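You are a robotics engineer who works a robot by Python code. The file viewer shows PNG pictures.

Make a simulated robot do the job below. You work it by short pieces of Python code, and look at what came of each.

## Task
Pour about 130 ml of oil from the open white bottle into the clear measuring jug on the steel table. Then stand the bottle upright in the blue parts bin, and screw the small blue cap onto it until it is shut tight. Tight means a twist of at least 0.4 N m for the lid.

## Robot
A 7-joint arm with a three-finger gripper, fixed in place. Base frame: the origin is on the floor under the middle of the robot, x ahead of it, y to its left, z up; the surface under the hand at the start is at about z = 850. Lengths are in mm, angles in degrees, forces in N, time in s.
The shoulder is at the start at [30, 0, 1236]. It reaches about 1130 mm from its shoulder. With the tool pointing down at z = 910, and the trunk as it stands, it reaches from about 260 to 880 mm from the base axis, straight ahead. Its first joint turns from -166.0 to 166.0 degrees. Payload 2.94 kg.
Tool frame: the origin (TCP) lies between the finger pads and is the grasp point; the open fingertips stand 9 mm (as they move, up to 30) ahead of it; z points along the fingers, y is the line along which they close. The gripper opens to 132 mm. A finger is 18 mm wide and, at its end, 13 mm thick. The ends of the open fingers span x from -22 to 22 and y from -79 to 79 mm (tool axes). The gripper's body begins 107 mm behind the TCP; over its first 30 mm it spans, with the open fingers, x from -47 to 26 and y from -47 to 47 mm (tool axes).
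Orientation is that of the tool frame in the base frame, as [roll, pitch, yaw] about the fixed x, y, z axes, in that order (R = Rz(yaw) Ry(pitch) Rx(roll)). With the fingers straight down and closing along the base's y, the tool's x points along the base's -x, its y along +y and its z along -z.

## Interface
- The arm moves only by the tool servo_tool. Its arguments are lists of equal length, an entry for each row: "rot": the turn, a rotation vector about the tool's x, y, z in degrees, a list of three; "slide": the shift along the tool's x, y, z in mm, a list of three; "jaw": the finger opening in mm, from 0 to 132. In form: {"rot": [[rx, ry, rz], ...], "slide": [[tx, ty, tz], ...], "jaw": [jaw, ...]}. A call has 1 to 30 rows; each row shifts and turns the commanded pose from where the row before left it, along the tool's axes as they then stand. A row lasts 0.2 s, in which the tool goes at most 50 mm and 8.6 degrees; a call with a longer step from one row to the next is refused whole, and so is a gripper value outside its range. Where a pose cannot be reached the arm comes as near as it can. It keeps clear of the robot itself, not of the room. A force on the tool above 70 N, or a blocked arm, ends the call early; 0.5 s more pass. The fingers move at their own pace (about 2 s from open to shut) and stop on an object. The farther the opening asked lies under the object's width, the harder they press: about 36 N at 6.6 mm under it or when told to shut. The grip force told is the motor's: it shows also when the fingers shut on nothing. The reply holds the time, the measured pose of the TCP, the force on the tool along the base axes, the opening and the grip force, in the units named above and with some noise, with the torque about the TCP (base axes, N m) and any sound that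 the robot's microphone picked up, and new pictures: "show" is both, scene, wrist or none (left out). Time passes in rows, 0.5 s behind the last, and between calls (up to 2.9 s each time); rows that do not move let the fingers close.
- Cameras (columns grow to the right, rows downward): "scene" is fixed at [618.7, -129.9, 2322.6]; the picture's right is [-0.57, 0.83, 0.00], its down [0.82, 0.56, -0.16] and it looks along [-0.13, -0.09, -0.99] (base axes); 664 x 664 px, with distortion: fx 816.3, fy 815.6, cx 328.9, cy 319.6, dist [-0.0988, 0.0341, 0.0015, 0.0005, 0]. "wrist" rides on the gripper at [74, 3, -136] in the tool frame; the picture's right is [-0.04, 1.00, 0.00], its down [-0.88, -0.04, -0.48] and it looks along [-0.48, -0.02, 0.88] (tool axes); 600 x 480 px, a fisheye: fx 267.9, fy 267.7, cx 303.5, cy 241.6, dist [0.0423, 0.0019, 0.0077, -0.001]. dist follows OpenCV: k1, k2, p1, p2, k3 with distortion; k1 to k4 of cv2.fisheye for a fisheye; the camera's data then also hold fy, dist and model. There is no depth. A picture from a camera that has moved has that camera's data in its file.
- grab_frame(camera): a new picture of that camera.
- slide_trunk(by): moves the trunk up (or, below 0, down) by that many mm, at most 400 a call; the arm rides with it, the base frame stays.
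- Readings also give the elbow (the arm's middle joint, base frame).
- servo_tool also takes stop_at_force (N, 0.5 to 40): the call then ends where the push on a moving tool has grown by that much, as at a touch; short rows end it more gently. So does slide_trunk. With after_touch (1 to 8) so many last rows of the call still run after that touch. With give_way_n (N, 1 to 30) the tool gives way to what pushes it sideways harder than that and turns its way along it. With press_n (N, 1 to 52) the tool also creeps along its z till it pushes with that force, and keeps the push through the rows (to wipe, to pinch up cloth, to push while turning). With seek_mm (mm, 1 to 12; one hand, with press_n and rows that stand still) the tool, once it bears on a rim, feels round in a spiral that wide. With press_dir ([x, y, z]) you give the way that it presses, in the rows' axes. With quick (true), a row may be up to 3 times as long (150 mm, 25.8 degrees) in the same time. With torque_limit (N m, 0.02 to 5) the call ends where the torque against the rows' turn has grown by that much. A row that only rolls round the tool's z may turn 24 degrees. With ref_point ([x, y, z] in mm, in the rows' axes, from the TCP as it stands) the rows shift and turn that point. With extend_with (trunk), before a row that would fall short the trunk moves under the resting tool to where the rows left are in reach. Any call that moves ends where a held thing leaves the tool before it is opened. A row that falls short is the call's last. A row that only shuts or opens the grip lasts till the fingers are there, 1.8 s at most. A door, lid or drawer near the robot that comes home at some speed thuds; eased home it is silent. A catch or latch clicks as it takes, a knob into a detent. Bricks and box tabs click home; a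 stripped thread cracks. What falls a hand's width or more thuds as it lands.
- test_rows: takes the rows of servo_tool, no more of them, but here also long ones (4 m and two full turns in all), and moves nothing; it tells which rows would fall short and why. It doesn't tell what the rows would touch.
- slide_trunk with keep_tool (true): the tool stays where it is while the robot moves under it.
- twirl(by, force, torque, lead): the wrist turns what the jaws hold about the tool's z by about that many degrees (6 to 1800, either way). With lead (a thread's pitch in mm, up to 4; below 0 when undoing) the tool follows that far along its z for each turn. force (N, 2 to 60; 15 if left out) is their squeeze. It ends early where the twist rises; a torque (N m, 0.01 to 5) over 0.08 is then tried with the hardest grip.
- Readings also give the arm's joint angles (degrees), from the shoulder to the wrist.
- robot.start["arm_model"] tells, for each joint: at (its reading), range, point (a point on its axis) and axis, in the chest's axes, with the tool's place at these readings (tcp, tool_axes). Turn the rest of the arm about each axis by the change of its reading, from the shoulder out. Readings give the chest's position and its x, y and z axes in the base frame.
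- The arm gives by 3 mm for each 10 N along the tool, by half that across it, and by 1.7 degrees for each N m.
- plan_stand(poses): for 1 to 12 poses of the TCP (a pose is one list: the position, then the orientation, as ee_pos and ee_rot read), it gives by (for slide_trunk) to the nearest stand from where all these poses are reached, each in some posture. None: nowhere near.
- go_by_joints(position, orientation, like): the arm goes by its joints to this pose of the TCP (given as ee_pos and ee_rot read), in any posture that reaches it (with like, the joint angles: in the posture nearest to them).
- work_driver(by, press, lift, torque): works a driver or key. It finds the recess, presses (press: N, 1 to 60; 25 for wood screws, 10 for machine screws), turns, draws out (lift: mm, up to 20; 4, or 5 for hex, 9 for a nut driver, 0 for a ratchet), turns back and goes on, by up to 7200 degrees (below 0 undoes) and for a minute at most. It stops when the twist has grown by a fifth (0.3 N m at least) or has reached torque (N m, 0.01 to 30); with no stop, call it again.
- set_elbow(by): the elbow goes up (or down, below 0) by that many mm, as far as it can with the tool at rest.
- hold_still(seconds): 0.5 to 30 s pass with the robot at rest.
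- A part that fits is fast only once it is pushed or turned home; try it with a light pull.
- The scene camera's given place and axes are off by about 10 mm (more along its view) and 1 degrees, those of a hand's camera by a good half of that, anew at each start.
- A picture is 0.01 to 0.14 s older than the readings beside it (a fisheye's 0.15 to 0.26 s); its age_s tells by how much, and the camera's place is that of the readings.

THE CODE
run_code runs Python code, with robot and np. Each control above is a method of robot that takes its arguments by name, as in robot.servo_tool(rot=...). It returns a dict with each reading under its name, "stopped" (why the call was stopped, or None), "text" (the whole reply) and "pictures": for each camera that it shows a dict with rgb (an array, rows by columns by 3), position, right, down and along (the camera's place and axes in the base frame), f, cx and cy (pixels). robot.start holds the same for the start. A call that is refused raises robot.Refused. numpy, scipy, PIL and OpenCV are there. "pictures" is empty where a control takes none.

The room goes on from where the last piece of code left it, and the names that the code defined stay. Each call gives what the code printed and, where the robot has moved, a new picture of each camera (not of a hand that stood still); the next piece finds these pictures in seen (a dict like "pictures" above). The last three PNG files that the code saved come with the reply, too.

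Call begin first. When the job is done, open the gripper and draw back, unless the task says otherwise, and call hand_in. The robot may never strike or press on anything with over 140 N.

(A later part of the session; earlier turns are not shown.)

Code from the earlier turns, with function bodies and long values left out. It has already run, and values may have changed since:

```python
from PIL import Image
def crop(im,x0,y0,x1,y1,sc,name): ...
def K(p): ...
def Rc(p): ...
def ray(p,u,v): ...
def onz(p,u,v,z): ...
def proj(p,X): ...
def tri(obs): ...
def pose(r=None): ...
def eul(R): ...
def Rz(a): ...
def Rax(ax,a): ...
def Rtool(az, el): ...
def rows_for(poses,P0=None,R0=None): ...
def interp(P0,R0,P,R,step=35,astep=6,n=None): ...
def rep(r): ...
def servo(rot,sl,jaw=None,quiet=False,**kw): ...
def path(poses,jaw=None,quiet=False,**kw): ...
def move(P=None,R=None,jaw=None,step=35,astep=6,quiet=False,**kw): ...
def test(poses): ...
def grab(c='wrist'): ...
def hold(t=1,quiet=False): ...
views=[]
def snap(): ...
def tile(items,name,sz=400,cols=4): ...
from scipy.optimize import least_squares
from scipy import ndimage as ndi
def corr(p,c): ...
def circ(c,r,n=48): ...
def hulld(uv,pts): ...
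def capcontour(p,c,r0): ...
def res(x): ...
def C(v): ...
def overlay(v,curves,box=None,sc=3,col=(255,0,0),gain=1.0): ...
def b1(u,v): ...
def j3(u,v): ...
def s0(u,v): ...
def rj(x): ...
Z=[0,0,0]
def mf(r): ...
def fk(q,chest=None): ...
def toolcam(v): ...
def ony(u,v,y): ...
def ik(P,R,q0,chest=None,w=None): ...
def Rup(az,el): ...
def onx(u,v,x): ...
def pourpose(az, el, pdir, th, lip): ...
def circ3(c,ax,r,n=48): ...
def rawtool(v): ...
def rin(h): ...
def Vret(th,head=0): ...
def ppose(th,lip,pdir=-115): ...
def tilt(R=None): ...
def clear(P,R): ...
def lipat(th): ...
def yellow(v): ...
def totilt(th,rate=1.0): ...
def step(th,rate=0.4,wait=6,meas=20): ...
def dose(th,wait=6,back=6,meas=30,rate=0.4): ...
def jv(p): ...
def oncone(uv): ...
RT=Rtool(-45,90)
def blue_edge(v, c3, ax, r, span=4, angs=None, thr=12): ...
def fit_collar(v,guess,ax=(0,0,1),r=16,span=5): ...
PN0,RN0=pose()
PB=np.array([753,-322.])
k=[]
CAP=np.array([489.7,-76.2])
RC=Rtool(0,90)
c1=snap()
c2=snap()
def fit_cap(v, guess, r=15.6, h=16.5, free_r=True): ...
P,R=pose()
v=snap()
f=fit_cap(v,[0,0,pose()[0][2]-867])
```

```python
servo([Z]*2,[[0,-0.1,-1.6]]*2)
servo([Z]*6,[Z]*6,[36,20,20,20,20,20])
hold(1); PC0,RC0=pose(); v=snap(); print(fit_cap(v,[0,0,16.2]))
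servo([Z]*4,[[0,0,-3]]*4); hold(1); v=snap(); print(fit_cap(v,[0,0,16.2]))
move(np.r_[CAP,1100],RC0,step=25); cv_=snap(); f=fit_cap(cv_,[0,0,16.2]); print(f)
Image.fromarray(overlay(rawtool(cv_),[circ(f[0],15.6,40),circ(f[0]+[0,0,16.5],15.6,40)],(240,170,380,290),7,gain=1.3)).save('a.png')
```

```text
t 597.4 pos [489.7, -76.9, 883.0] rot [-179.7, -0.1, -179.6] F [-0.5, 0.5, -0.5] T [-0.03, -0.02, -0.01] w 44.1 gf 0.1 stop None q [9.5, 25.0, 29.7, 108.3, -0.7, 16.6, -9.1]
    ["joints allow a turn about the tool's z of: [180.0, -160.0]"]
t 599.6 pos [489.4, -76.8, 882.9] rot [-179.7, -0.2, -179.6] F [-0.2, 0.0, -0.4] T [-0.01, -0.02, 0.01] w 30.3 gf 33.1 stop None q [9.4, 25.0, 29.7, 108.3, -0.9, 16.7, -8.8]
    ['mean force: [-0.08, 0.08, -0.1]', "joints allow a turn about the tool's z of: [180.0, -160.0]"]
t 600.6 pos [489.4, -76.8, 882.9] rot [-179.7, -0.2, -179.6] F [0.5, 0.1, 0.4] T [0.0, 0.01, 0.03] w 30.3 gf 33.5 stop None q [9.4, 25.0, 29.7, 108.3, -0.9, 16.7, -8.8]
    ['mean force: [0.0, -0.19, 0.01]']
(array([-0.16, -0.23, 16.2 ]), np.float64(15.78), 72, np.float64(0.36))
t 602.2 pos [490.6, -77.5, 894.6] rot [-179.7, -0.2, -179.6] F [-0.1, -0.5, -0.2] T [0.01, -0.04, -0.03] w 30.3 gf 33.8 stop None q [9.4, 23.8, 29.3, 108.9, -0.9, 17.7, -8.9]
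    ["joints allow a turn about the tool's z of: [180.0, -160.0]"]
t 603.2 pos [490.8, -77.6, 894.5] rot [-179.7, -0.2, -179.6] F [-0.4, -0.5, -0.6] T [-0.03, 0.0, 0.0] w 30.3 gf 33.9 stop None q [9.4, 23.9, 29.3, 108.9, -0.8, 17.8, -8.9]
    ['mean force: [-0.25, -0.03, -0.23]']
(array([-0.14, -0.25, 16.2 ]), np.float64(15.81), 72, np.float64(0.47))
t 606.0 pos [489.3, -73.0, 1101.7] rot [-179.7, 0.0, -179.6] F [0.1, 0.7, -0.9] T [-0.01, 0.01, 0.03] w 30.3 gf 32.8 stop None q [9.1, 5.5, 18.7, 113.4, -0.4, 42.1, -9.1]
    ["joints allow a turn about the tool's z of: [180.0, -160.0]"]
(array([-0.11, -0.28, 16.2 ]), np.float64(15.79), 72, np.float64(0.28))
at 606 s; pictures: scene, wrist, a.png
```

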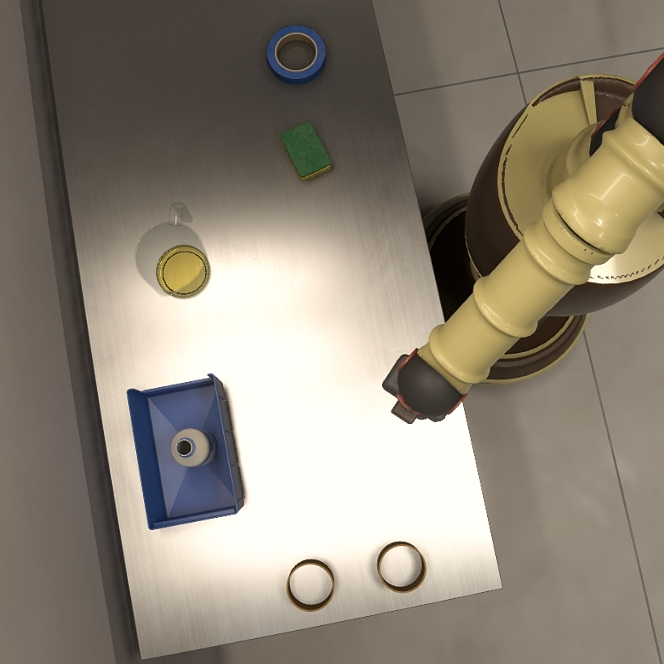

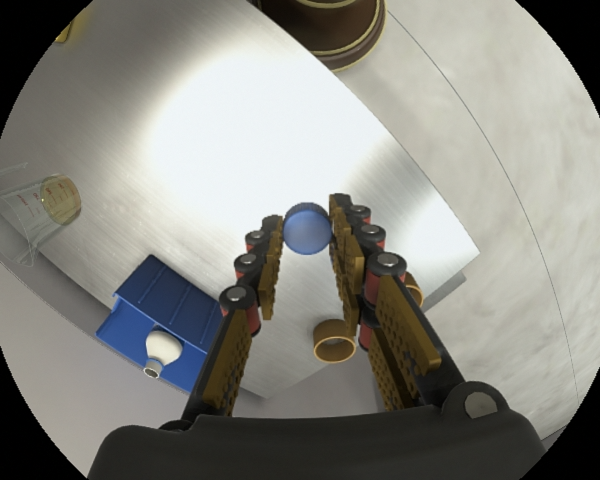

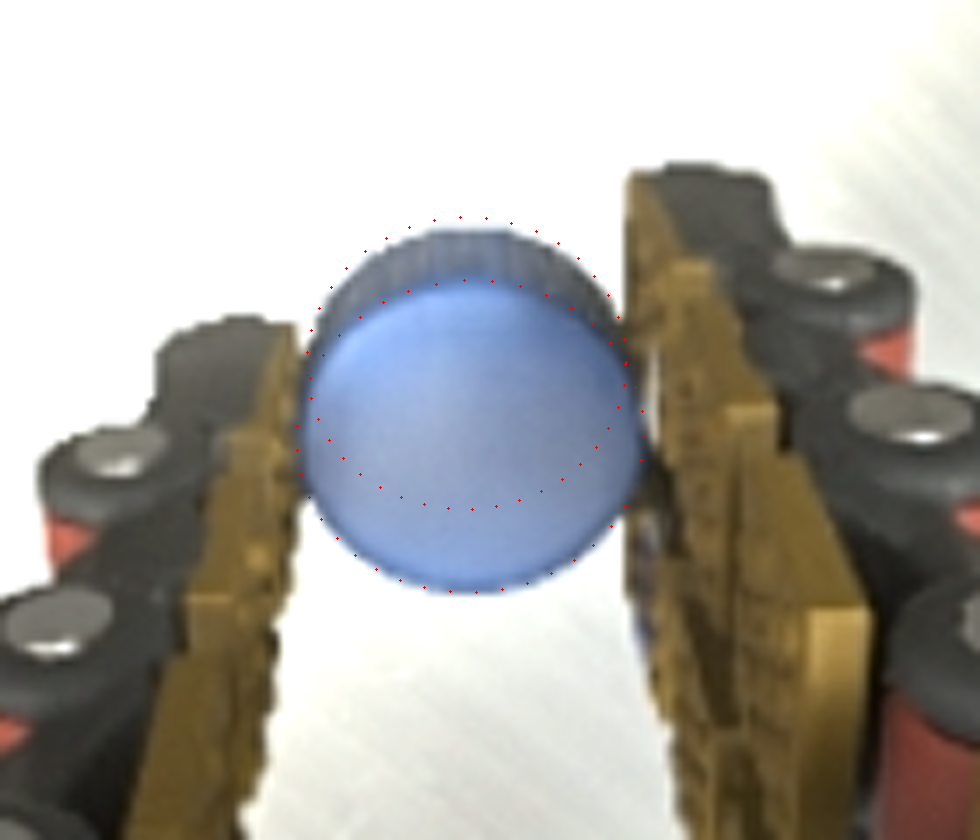

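```python
BN=np.array([750.8,-323.0])
move([600,-190,1130],Rtool(60,90),astep=7,quiet=True)
RS=Rtool(130,90)
move([*BN,1130],RS,astep=7)
a1=snap(); print(fit_collar(C(a1),[*BN,1006]))
move([*BN,1100],RS,step=10)
a2=snap(); print(fit_collar(C(a2),[*BN,1006]))
Image.fromarray(np.hstack([overlay(v,[circ([*BN,1023],13.3,40),circ([*BN,1006],16,40),circ([*BN,966],32,60)],(250,120,360,260),6) for v in (a1,a2)])).save('a.png')
```

```text
t 612.2 pos [752.5, -320.6, 1129.7] rot [-179.9, 0.4, -49.8] F [0.1, 0.3, 0.2] T [0.0, -0.01, -0.02] w 30.3 gf 33.5 stop None q [24.1, 50.4, 2.6, 53.8, 0.4, 73.2, -154.4]
    ["joints allow a turn about the tool's z of: [320.0, -10.0]"]
(array([ 750.23, -322.77, 1006.  ]), np.float64(16.15), 41, np.float64(0.08))
t 614.4 pos [749.9, -322.7, 1103.2] rot [-180.0, 0.0, -49.8] F [0.0, -0.7, 0.1] T [0.0, -0.01, 0.0] w 30.3 gf 33.1 stop None q [24.3, 50.2, 4.2, 55.7, 0.1, 69.5, -154.5]
    ["joints allow a turn about the tool's z of: [320.0, -10.0]"]
(array([ 749.96, -321.04, 1006.  ]), np.float64(16.18), 42, np.float64(0.13))
at 615 s; pictures: scene, wrist, a.png
```

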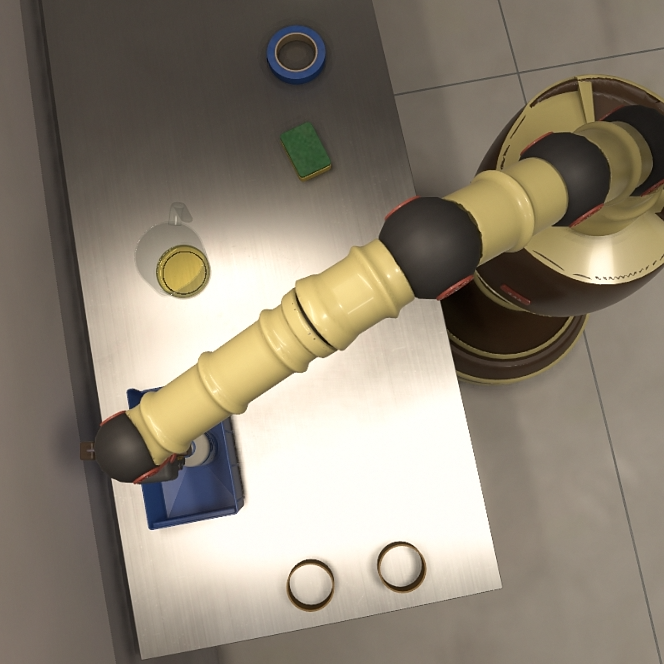

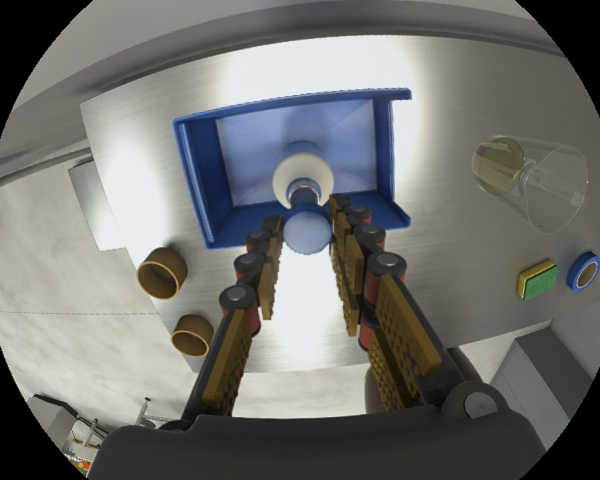

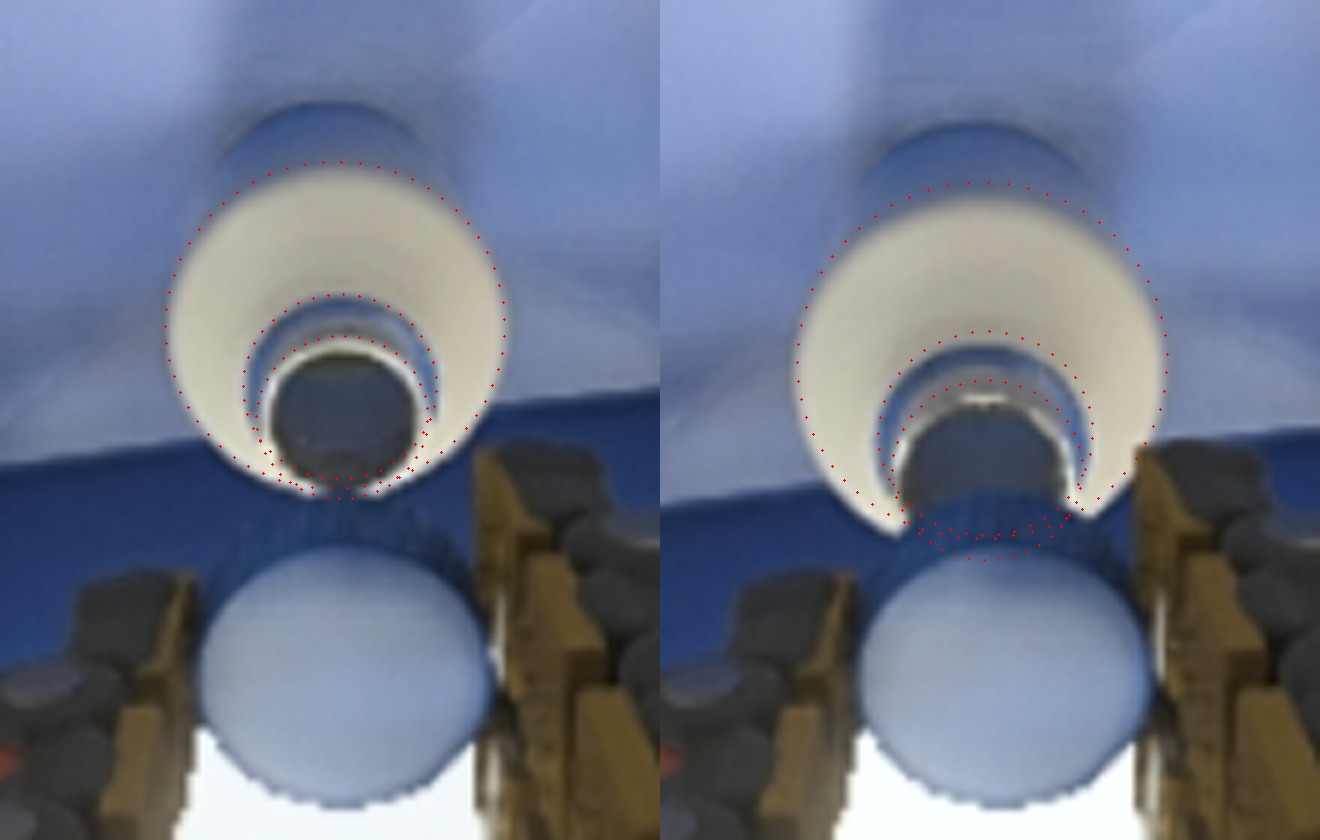

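```python
def meas(show=None):
    v=snap(); P,R=v['ee']; ax=R.T@np.array([0,0,1.])
    f=fit_collar(toolcam(v),[0,0,P[2]-1006.3],span=4); print(P,eul(R),f); return v,f
v,f=meas()
servo([Z]*3,[[f[0][0]/3,f[0][1]/3,8]]*3,quiet=True); v,f=meas()
servo([Z]*3,[[(f[0][0]+.1)/3,(f[0][1]+.3)/3,5]]*3,quiet=True); v,f=meas()
z=f[0][2]
Image.fromarray(overlay(rawtool(v),[circ([-.1,-.3,z-17],13.3,40),circ([-.1,-.3,z],16,40),circ([-.1,-.3,z+40],32,60)],(250,130,360,270),8)).save('a.png')
```

```text
[ 750.  -322.7 1102.8] [180.    0.  -49.8] (array([-0.72, -1.7 , 96.5 ]), np.float64(16.24), 42, np.float64(0.13))
[ 752.2 -321.8 1076.3] [180.    0.  -49.8] (array([-1.23,  1.03, 70.  ]), np.float64(16.09), 39, np.float64(0.22))
[ 751.1 -322.9 1062.5] [180.    0.  -49.8] (array([-0.07, -0.65, 56.2 ]), np.float64(16.17), 30, np.float64(0.51))
at 618 s; pictures: scene, wrist, a.png
```

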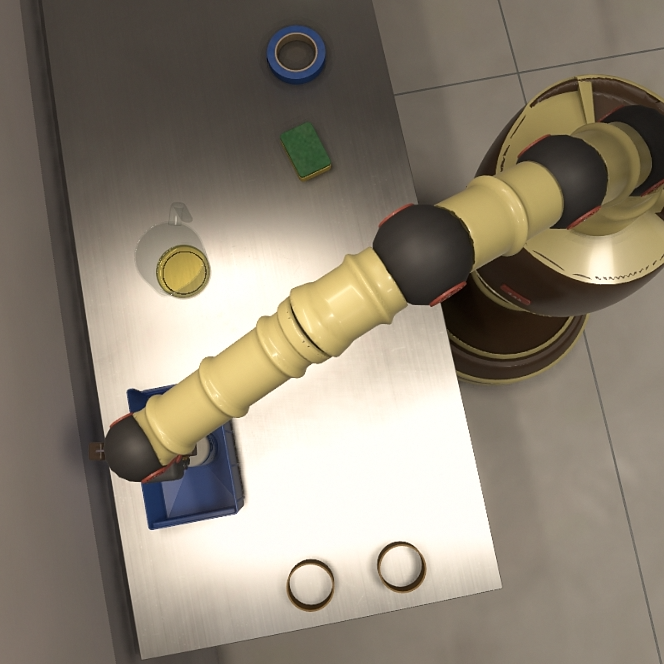

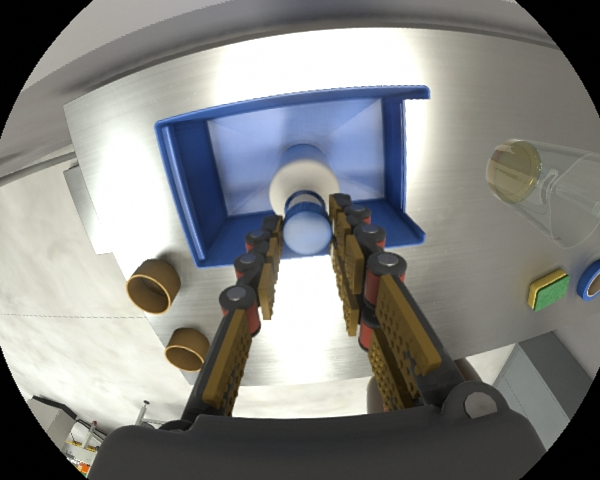

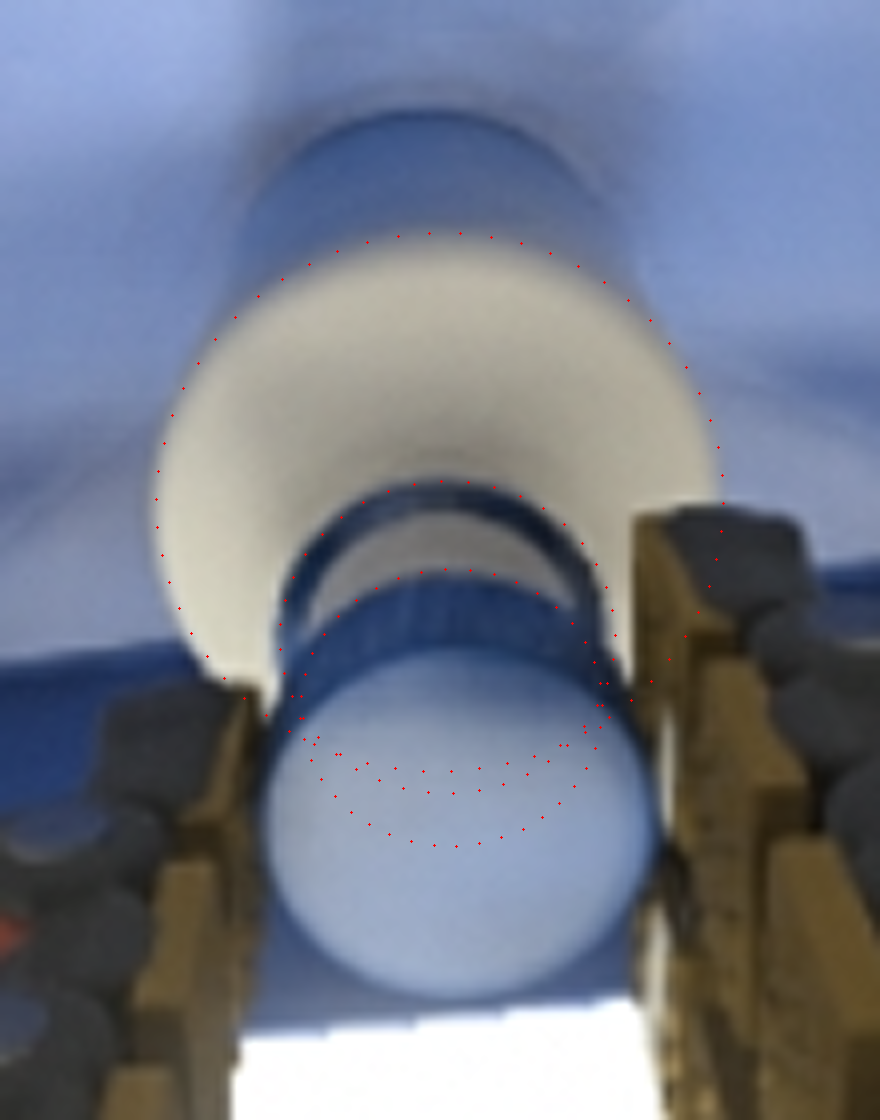

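```python
servo([Z]*2,[[0,-.2,1.5]]*2,quiet=True); v,f=meas()
r=servo([Z]*22,[[0,0,1]]*22,stop_at_force=4)
r=hold(1); v=snap(); print(fit_cap(v,[0,0,16.2]))
z=pose()[0][2]-1006.3
Image.fromarray(overlay(rawtool(v),[circ([-.1,-.3,z],16,40),circ([-.1,-.3,z+40],32,60)],(250,130,360,270),8)).save('a.png')
```

```text
[ 751.5 -323.1 1058.1] [180.    0.  -49.8] (array([-1.11,  0.  , 51.8 ]), np.float64(16.9), 26, np.float64(0.66))
t 621.8 pos [748.8, -323.3, 1055.4] rot [-180.0, 0.0, -49.8] F [0.5, -0.6, 0.0] T [-0.01, -0.03, -0.03] w 30.3 gf 33.4 stop stopped in row 8: the force on the tool changed by as much as was asked; the commanded pose now lies on the row's line, as far along as the tool got q [24.3, 51.7, 6.2, 56.5, 0.1, 65.3, -154.5]
    ["joints allow a turn about the tool's z of: [320.0, -10.0]", "stopped in row 8: the force on the tool changed by as much as was asked; the commanded pose now lies on the row's line, as far along as the tool got"]
t 622.8 pos [749.1, -322.9, 1055.4] rot [-180.0, 0.0, -49.8] F [-0.6, 0.4, -0.1] T [-0.02, 0.0, 0.01] w 30.3 gf 33.3 stop None q [24.2, 51.7, 6.2, 56.4, 0.1, 65.3, -154.4]
    ['mean force: [0.06, -0.21, 0.25]']
(array([ 1.39, -0.32, 16.2 ]), np.float64(16.51), 42, np.float64(1.73))
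at 623 s; pictures: scene, wrist, a.png
```

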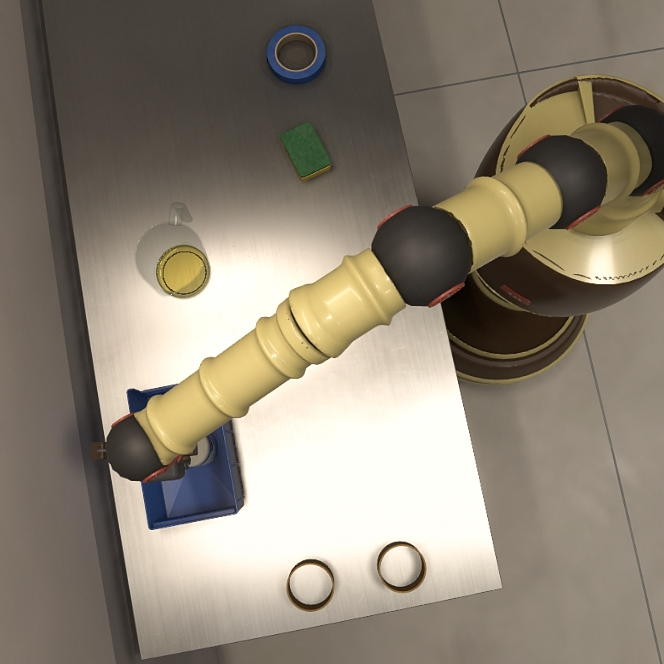

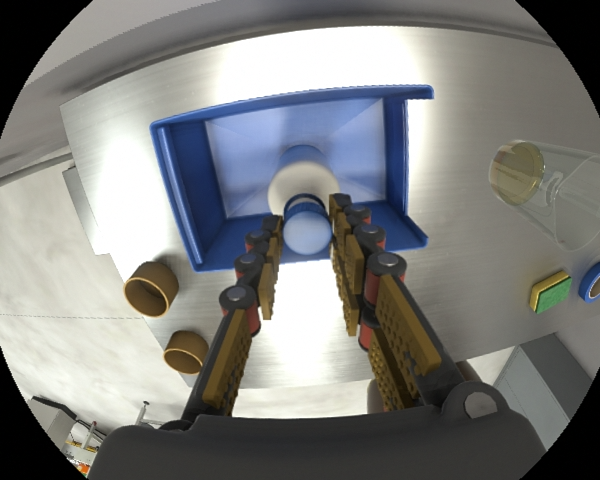

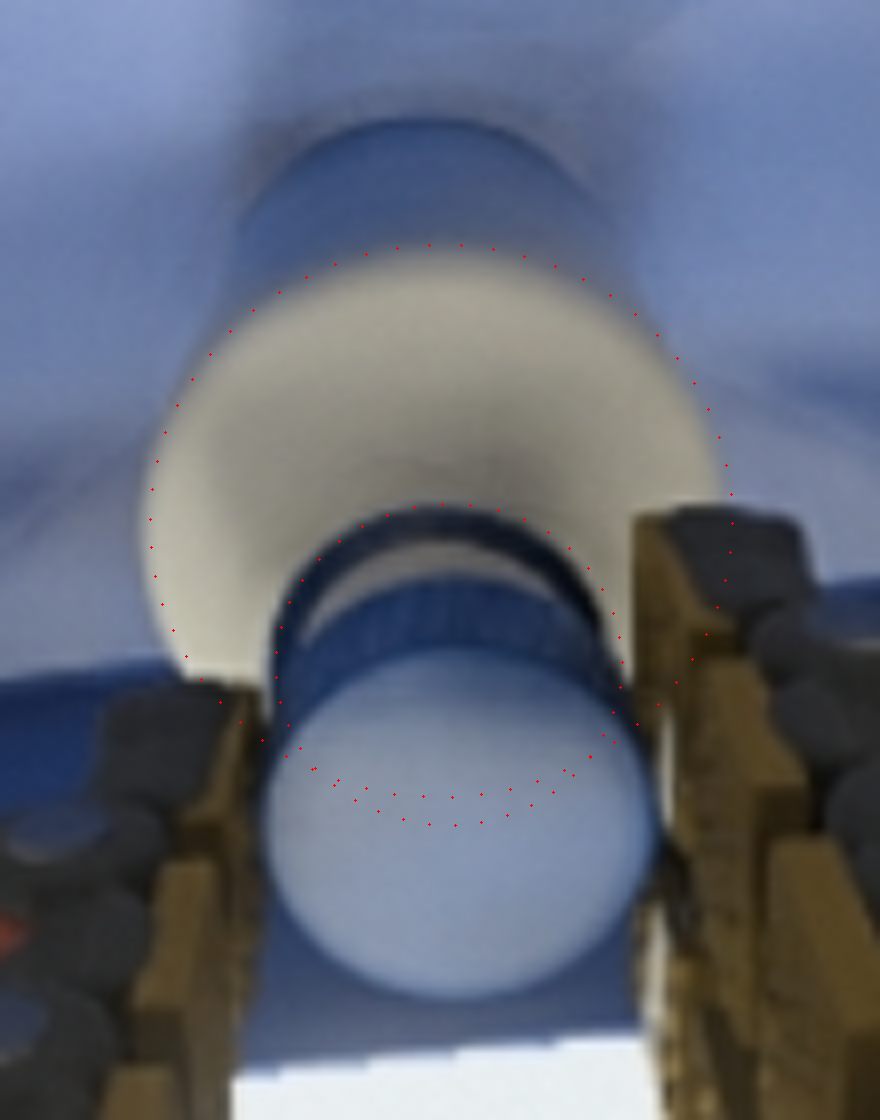

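```python
def showneck(v,name='a.png'):
    z=v['ee'][0][2]-1006.3
    Image.fromarray(overlay(rawtool(v),[circ([-.1,-.3,z],16,40),circ([-.1,-.3,z+40],32,60)],(250,130,360,270),8,gain=1.2)).save(name)
servo([Z]*2,[[0,0,-1],[0,-.9,0]]); v,f=meas()
r=servo([Z]*20,[[0,0,1]]*20,stop_at_force=4)
r=hold(1); v=snap(); showneck(v)
```

```text
t 624.0 pos [749.7, -322.7, 1056.5] rot [-180.0, 0.0, -49.8] F [-0.1, -0.3, 0.3] T [-0.01, 0.0, -0.02] w 30.3 gf 33.6 stop None q [24.2, 51.6, 6.2, 56.4, 0.1, 65.4, -154.4]
    ["joints allow a turn about the tool's z of: [320.0, -10.0]"]
[ 749.7 -322.6 1056.6] [180.    0.  -49.8] (array([-0.76,  0.43, 50.3 ]), np.float64(17.37), 21, np.float64(0.39))
t 626.2 pos [750.0, -320.7, 1056.1] rot [-180.0, 0.0, -49.8] F [0.7, -0.2, 0.5] T [0.0, -0.02, 0.01] w 30.3 gf 33.9 stop stopped in row 6: the force on the tool changed by as much as was asked; the commanded pose now lies on the row's line, as far along as the tool got q [24.2, 51.5, 6.3, 56.6, 0.1, 65.2, -154.4]
    ["joints allow a turn about the tool's z of: [320.0, -10.0]", "stopped in row 6: the force on the tool changed by as much as was asked; the commanded pose now lies on the row's line, as far along as the tool got"]
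t 627.2 pos [749.9, -320.8, 1056.1] rot [-180.0, 0.0, -49.8] F [-0.1, 0.0, 1.5] T [-0.03, 0.0, 0.01] w 30.3 gf 33.0 stop None q [24.2, 51.5, 6.3, 56.6, 0.1, 65.1, -154.4]
    ['mean force: [0.05, 0.27, 0.91]']
at 628 s; pictures: scene, wrist, a.png
```

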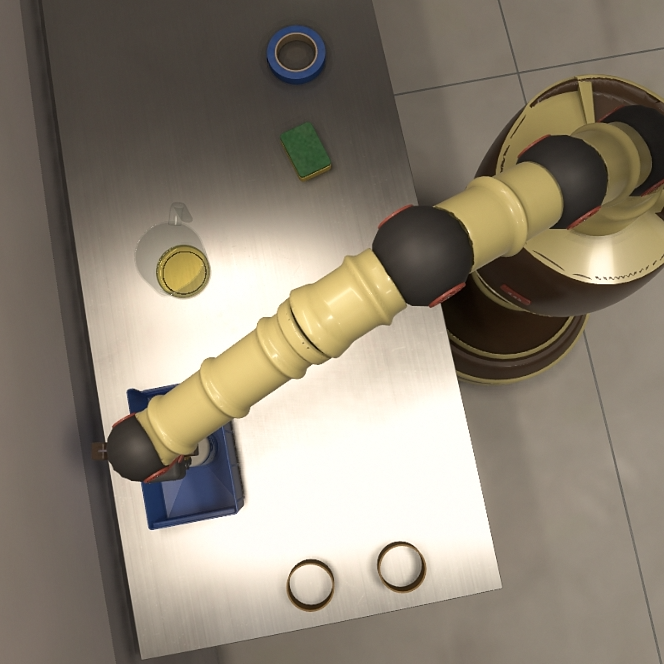

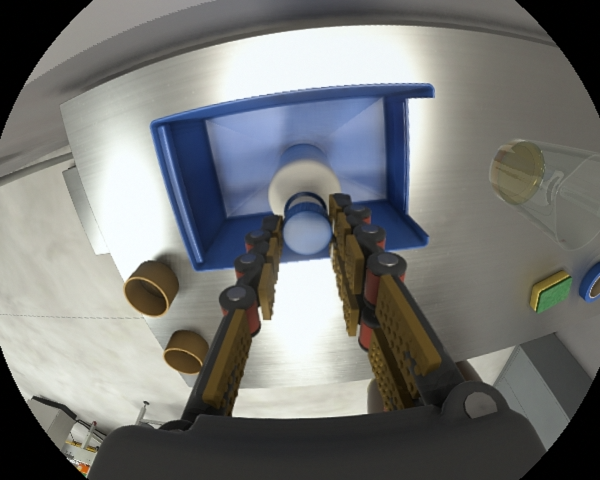

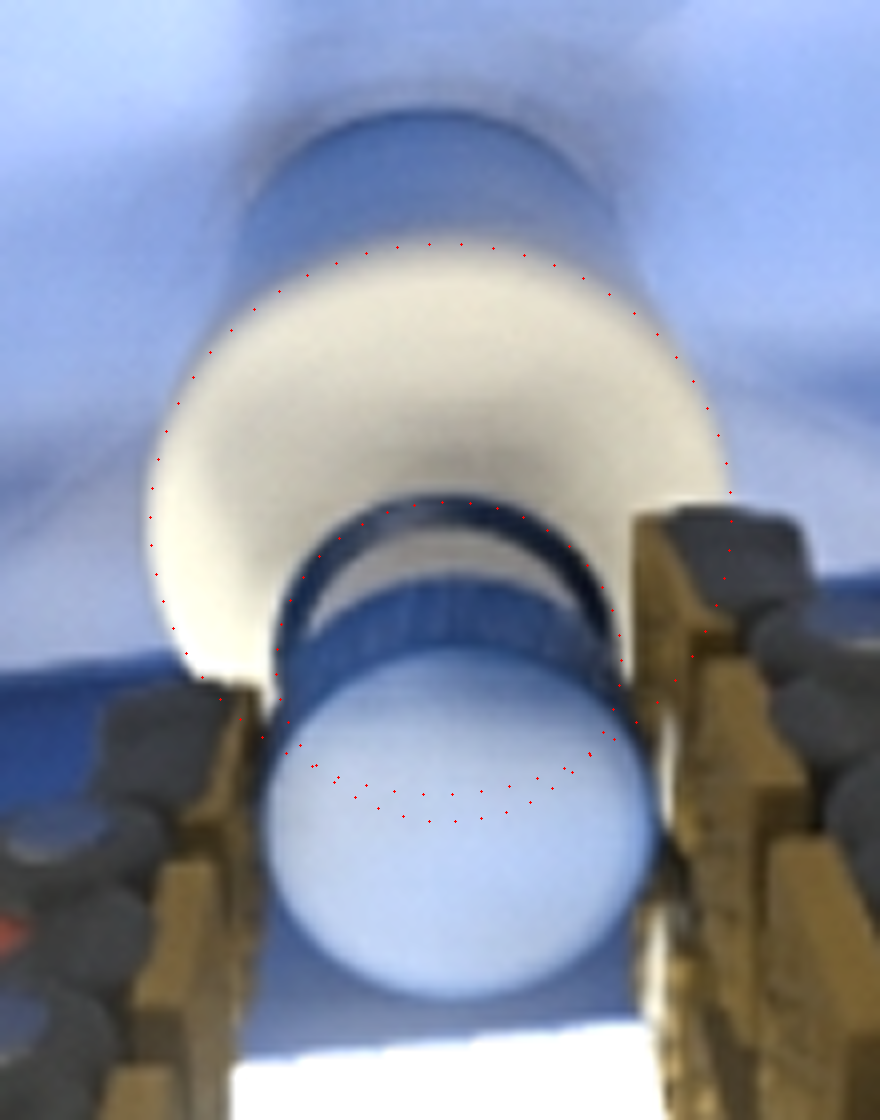

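```python
def neckxy(v,z=None):
    # outer edge of the dark collar against the light shoulder, upper arc only
    T=toolcam(v); z=v['ee'][0][2]-1006.3 if z is None else z; im=v['rgb'].astype(float)[...,0]; g=np.array([0,-.3,z])
    for it in range(3):
        a=np.radians(np.arange(-72,73,4)); X=np.c_[g[0]+16.2*np.cos(a),g[1]+16.2*np.sin(a),np.full(len(a),z)]
        cu=proj(T,X); c=proj(T,g)[0]; e=[]
        for u in cu:
            n=(u-c)/np.linalg.norm(u-c); t=np.arange(-3.5,3.5,.1); pp=u+t[:,None]*n
            s_=ndi.map_coordinates(im,[pp[:,1],pp[:,0]],order=1); gg=ndi.gaussian_filter1d(s_,4,order=1); e.append(pp[gg.argmax()])
        so=least_squares(lambda x:hulld(proj(T,circ([x[0],x[1],z],16.2,120)),np.array(e)),g[:2],loss='soft_l1',f_scale=.3); g[:2]=so.x
    return g,round(so.fun.std(),2)
for w in views[-5:]: print(w['ee'][0],neckxy(w))
def avg(n=8):
    F=[];T=[]
    for i in range(n):
        r=hold(0.5,quiet=True); F.append(mf(r)); T.append(r['torque'])
    P,R=pose(); return P,R.T@np.mean(F,0),R.T@np.mean(T,0)
servo([Z]*2,[[0,0,1]]*2,quiet=True)
P,F,T=avg(); print(P,F,T*1000,'contact x,y',-T[1]/F[2]*1000,T[0]/F[2]*1000)
v=snap(); print(neckxy(v))
```

```text
[ 751.1 -322.9 1062.5] (array([-0.31, -0.89, 56.2 ]), np.float64(0.21))
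[ 751.5 -323.1 1058.1] (array([-0.91, -0.9 , 51.8 ]), np.float64(0.23))
[ 749.1 -322.9 1055.4] (array([-0.54, -1.29, 49.1 ]), np.float64(0.21))
[ 749.7 -322.6 1056.6] (array([-0.42, -0.99, 50.3 ]), np.float64(0.2))
[ 749.9 -320.8 1056.1] (array([ 0.43, -0.66, 49.8 ]), np.float64(0.19))
[ 750.3 -320.3 1054.8] [-0.28  0.14 -3.66] [ 9.99 34.64 11.27] contact x,y 9.472812988181749 -2.730592343442562
(array([ 0.38, -0.49, 48.5 ]), np.float64(0.22))
at 633 s; pictures: scene, wrist
```

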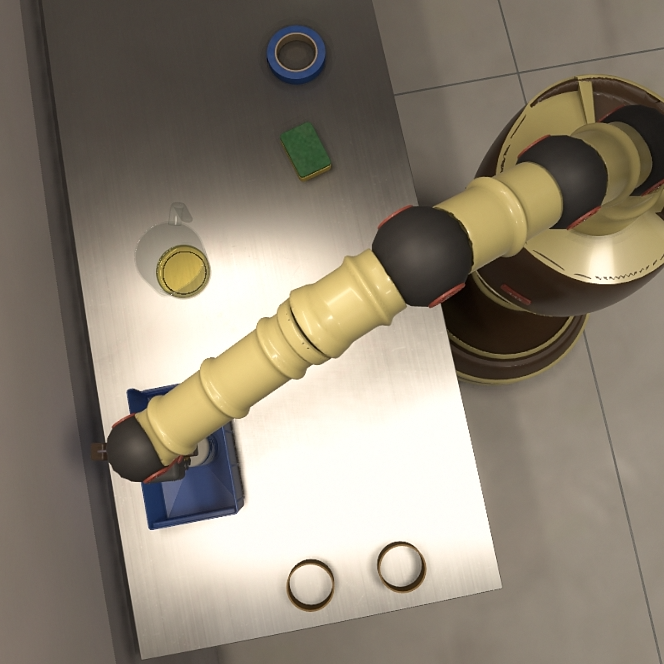

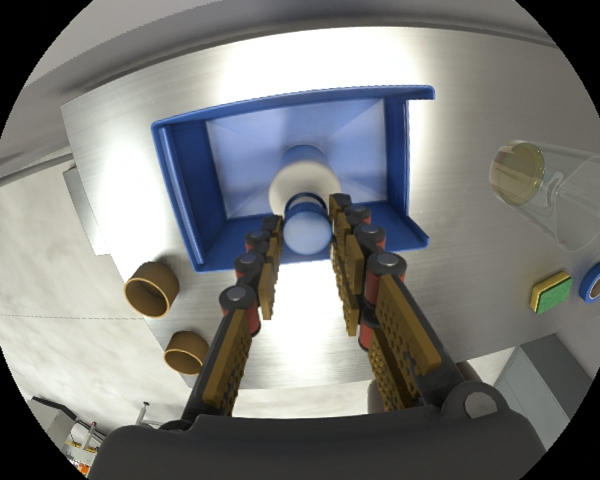

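```python
servo([Z]*3,[[0,0,-1.7],[0,0,-1.7],[1.5,-.2,0]]); v=snap(); print(neckxy(v))
r=servo([Z]*20,[[0,0,1]]*20,stop_at_force=4)
r=hold(1); v=snap(); print(neckxy(v)); showneck(v)
```

```text
t 633.9 pos [750.5, -321.8, 1055.9] rot [-180.0, 0.1, -49.8] F [1.3, 0.5, -0.5] T [0.0, -0.02, 0.01] w 30.3 gf 33.2 stop None q [24.2, 52.0, 6.1, 56.0, 0.1, 65.6, -154.4]
    ["joints allow a turn about the tool's z of: [320.0, -10.0]"]
(array([-1.17,  0.16, 49.9 ]), np.float64(0.18))
t 637.8 pos [751.7, -322.0, 1045.3] rot [-180.0, 0.0, -49.8] F [-0.8, 0.6, 0.7] T [-0.02, -0.02, -0.03] w 30.3 gf 33.5 stop stopped in row 15: the force on the tool changed by as much as was asked; the commanded pose now lies on the row's line, as far along as the tool got q [24.1, 52.4, 6.5, 56.0, 0.0, 64.8, -154.3]
    ["joints allow a turn about the tool's z of: [320.0, -10.0]", "stopped in row 15: the force on the tool changed by as much as was asked; the commanded pose now lies on the row's line, as far along as the tool got"]
t 638.8 pos [751.5, -322.1, 1045.2] rot [-180.0, 0.0, -49.8] F [0.3, 0.0, 0.4] T [0.02, -0.02, 0.0] w 30.3 gf 33.8 stop None q [24.1, 52.4, 6.5, 56.1, 0.1, 64.7, -154.3]
    ['mean force: [-0.24, -0.28, 0.73]']
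(array([-0.74, -0.2 , 38.9 ]), np.float64(0.19))
at 639 s; pictures: scene, wrist, a.png
```

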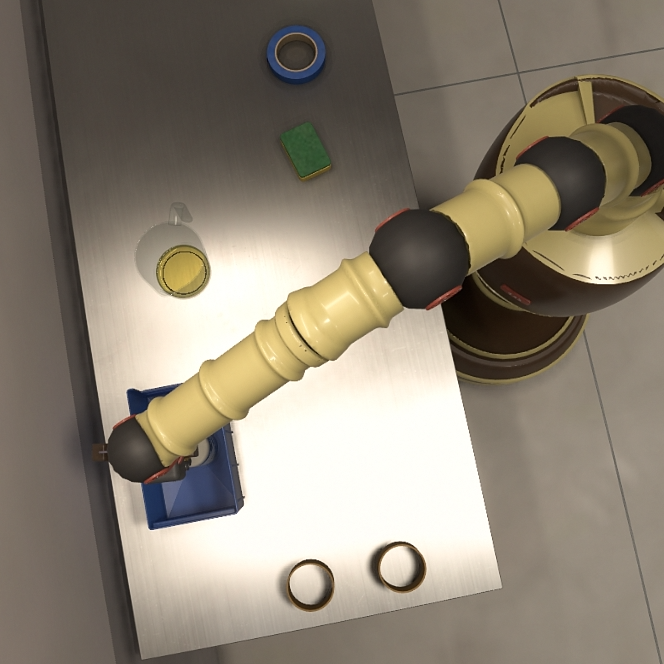

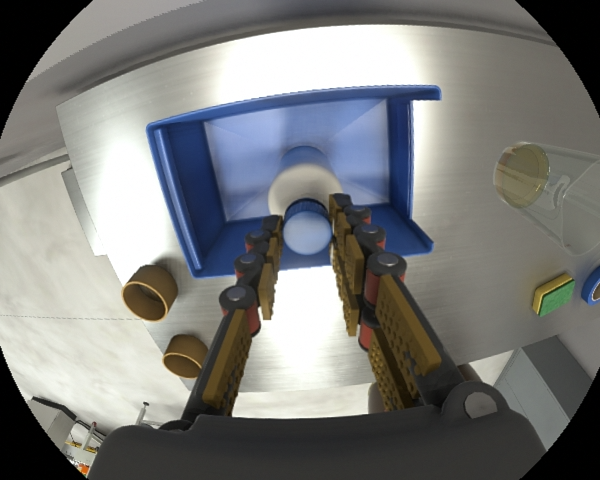

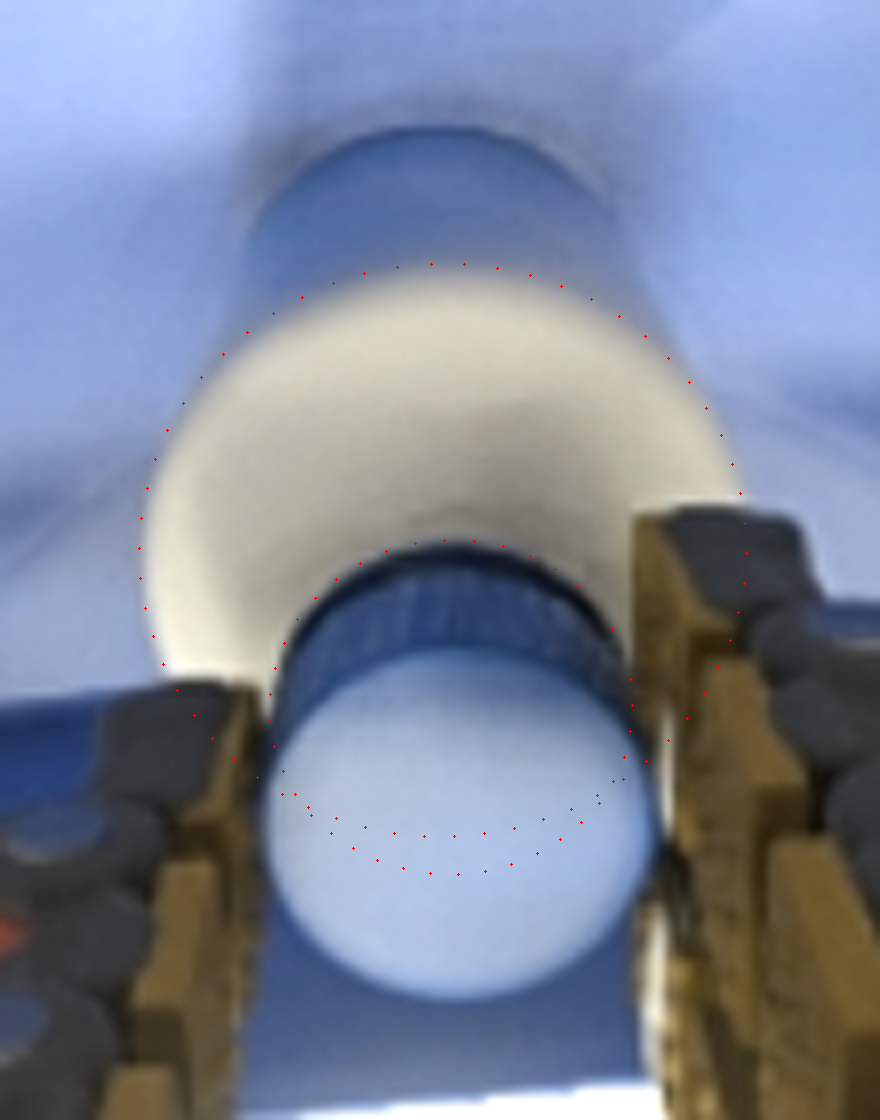

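```python
def turn(deg,press,per=8,tl=None,pre=3,post=0):
    n=int(round(abs(deg)/per)); rot=[Z]*pre+[[0,0,deg/n]]*n+[Z]*post
    kw=dict(press_n=press)
    if tl: kw['torque_limit']=tl
    return servo(rot,[Z]*len(rot),**kw)
r=turn(88,12,tl=0.25); t1=grab()
r=turn(88,12,tl=0.25,pre=0) if not r['stopped'] else r
t2=snap()
Image.fromarray(np.hstack([overlay(rawtool(v),[],(240,120,370,270),6,gain=1.2) for v in (t1,t2)])).save('a.png')
```

```text
t 642.8 pos [753.1, -323.6, 1044.1] rot [-179.8, -0.1, -137.9] F [-1.0, 1.2, 11.6] T [-0.05, 0.24, 0.06] w 30.3 gf 33.0 stop None q [24.1, 52.7, 7.1, 54.8, -0.1, 64.9, -66.0]
    ["joints allow a turn about the tool's z of: [230.0, -100.0]"]
t 645.4 pos [752.1, -322.6, 1044.2] rot [-179.8, 0.1, 133.9] F [-1.8, -0.3, 10.7] T [-0.09, 0.2, -0.02] w 30.3 gf 33.4 stop None q [24.1, 52.5, 7.8, 54.3, -0.2, 65.1, 22.1]
    ["joints allow a turn about the tool's z of: [150.0, -190.0]"]
at 646 s; pictures: scene, wrist, a.png
```

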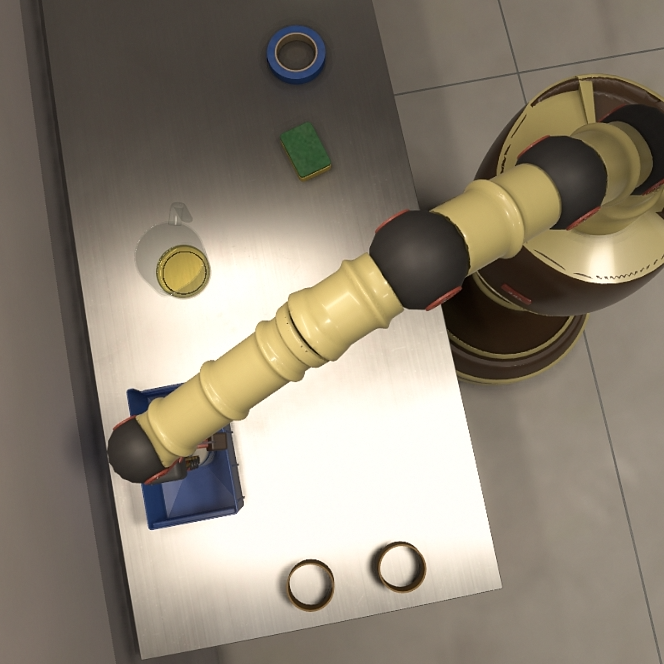

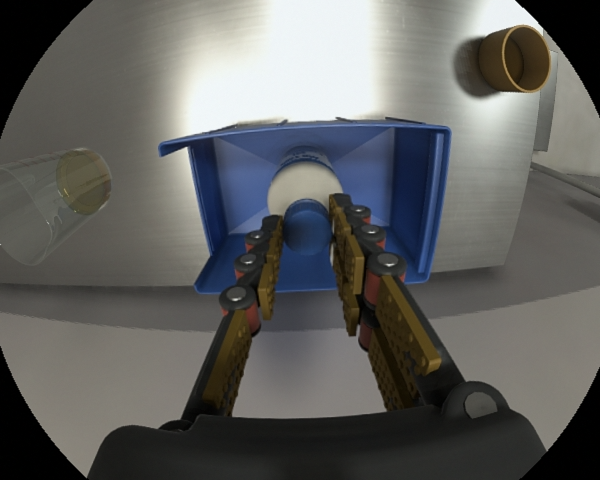

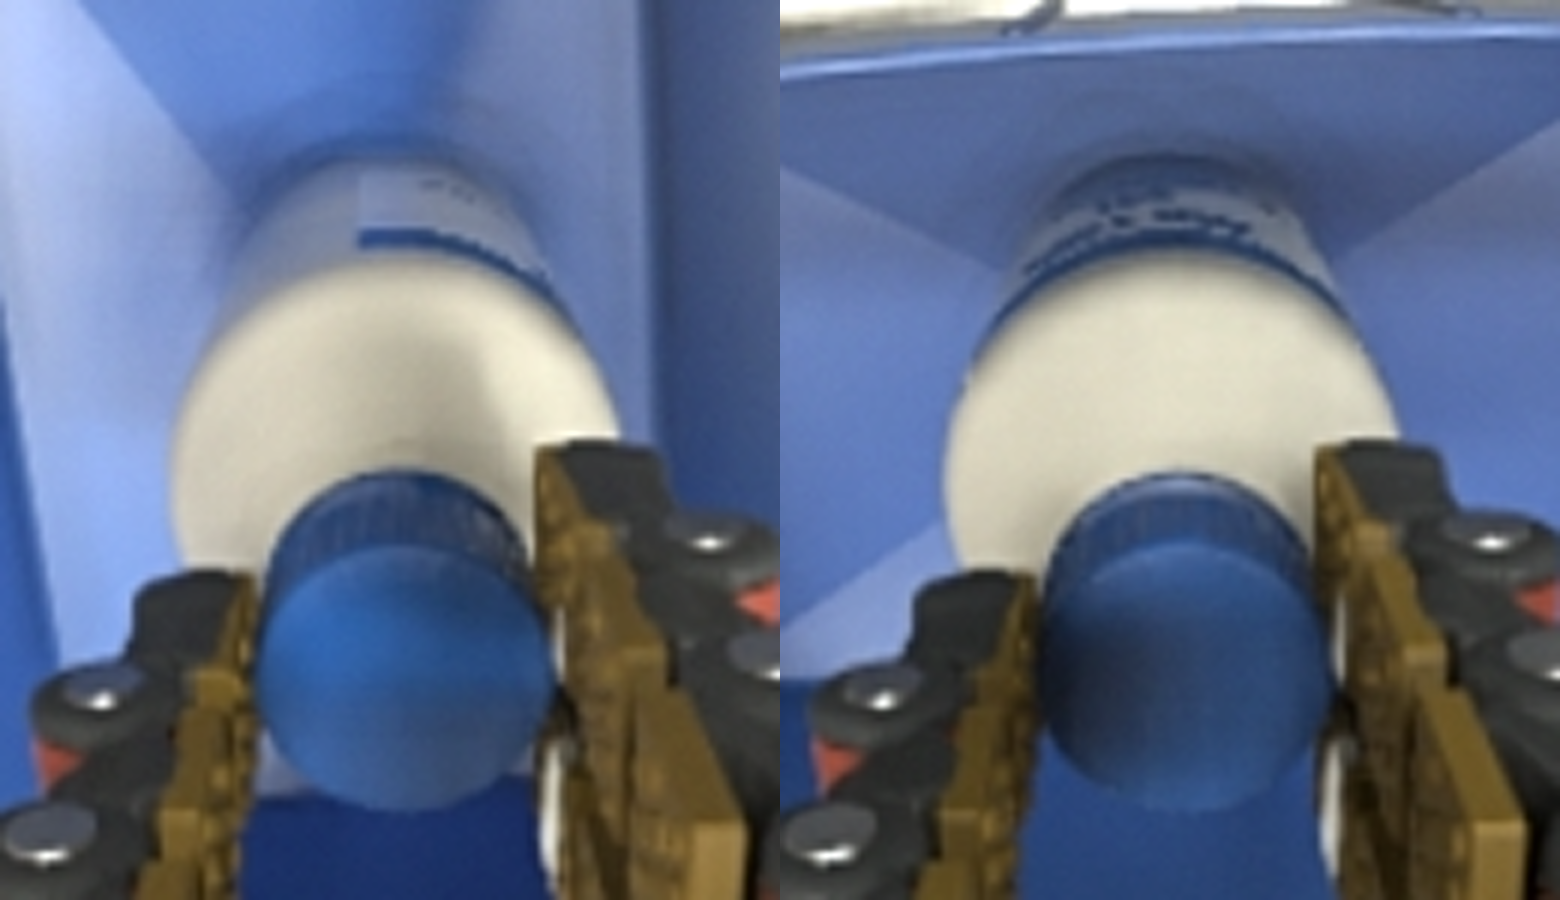

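```python
r=turn(70,12,per=7,tl=0.2,pre=0); t1=grab()
r=turn(70,12,per=7,tl=0.2,pre=0) if not r['stopped'] else r
t2=snap(); print(neckxy(t2)); P,F,T=avg(4); print(P,F,T)
Image.fromarray(np.hstack([overlay(rawtool(v),[],(240,120,370,270),6,gain=1.2) for v in (t1,t2)])).save('a.png')
```

```text
t 648.4 pos [752.7, -322.1, 1042.6] rot [-179.9, 0.2, 64.1] F [-2.0, 1.8, 12.4] T [0.2, 0.24, 0.04] w 30.3 gf 33.2 stop None q [24.1, 52.5, 8.2, 53.9, 0.0, 65.3, 91.8]
    ["joints allow a turn about the tool's z of: [80.0, -260.0]"]
t 650.8 pos [752.9, -322.0, 1042.5] rot [-179.9, 0.0, -5.9] F [-1.3, 0.7, 12.4] T [0.2, 0.21, 0.09] w 30.3 gf 33.6 stop None q [24.2, 52.2, 8.7, 53.6, 0.1, 65.1, 161.7]
    ["joints allow a turn about the tool's z of: [10.0, -330.0]"]
(array([-0.49, -0.17, 36.2 ]), np.float64(0.3))
[ 753.1 -322.1 1042.5] [ -1.35  -0.23 -12.19] [ 0.18 -0.18 -0.03]
at 653 s; pictures: scene, wrist, a.png
```

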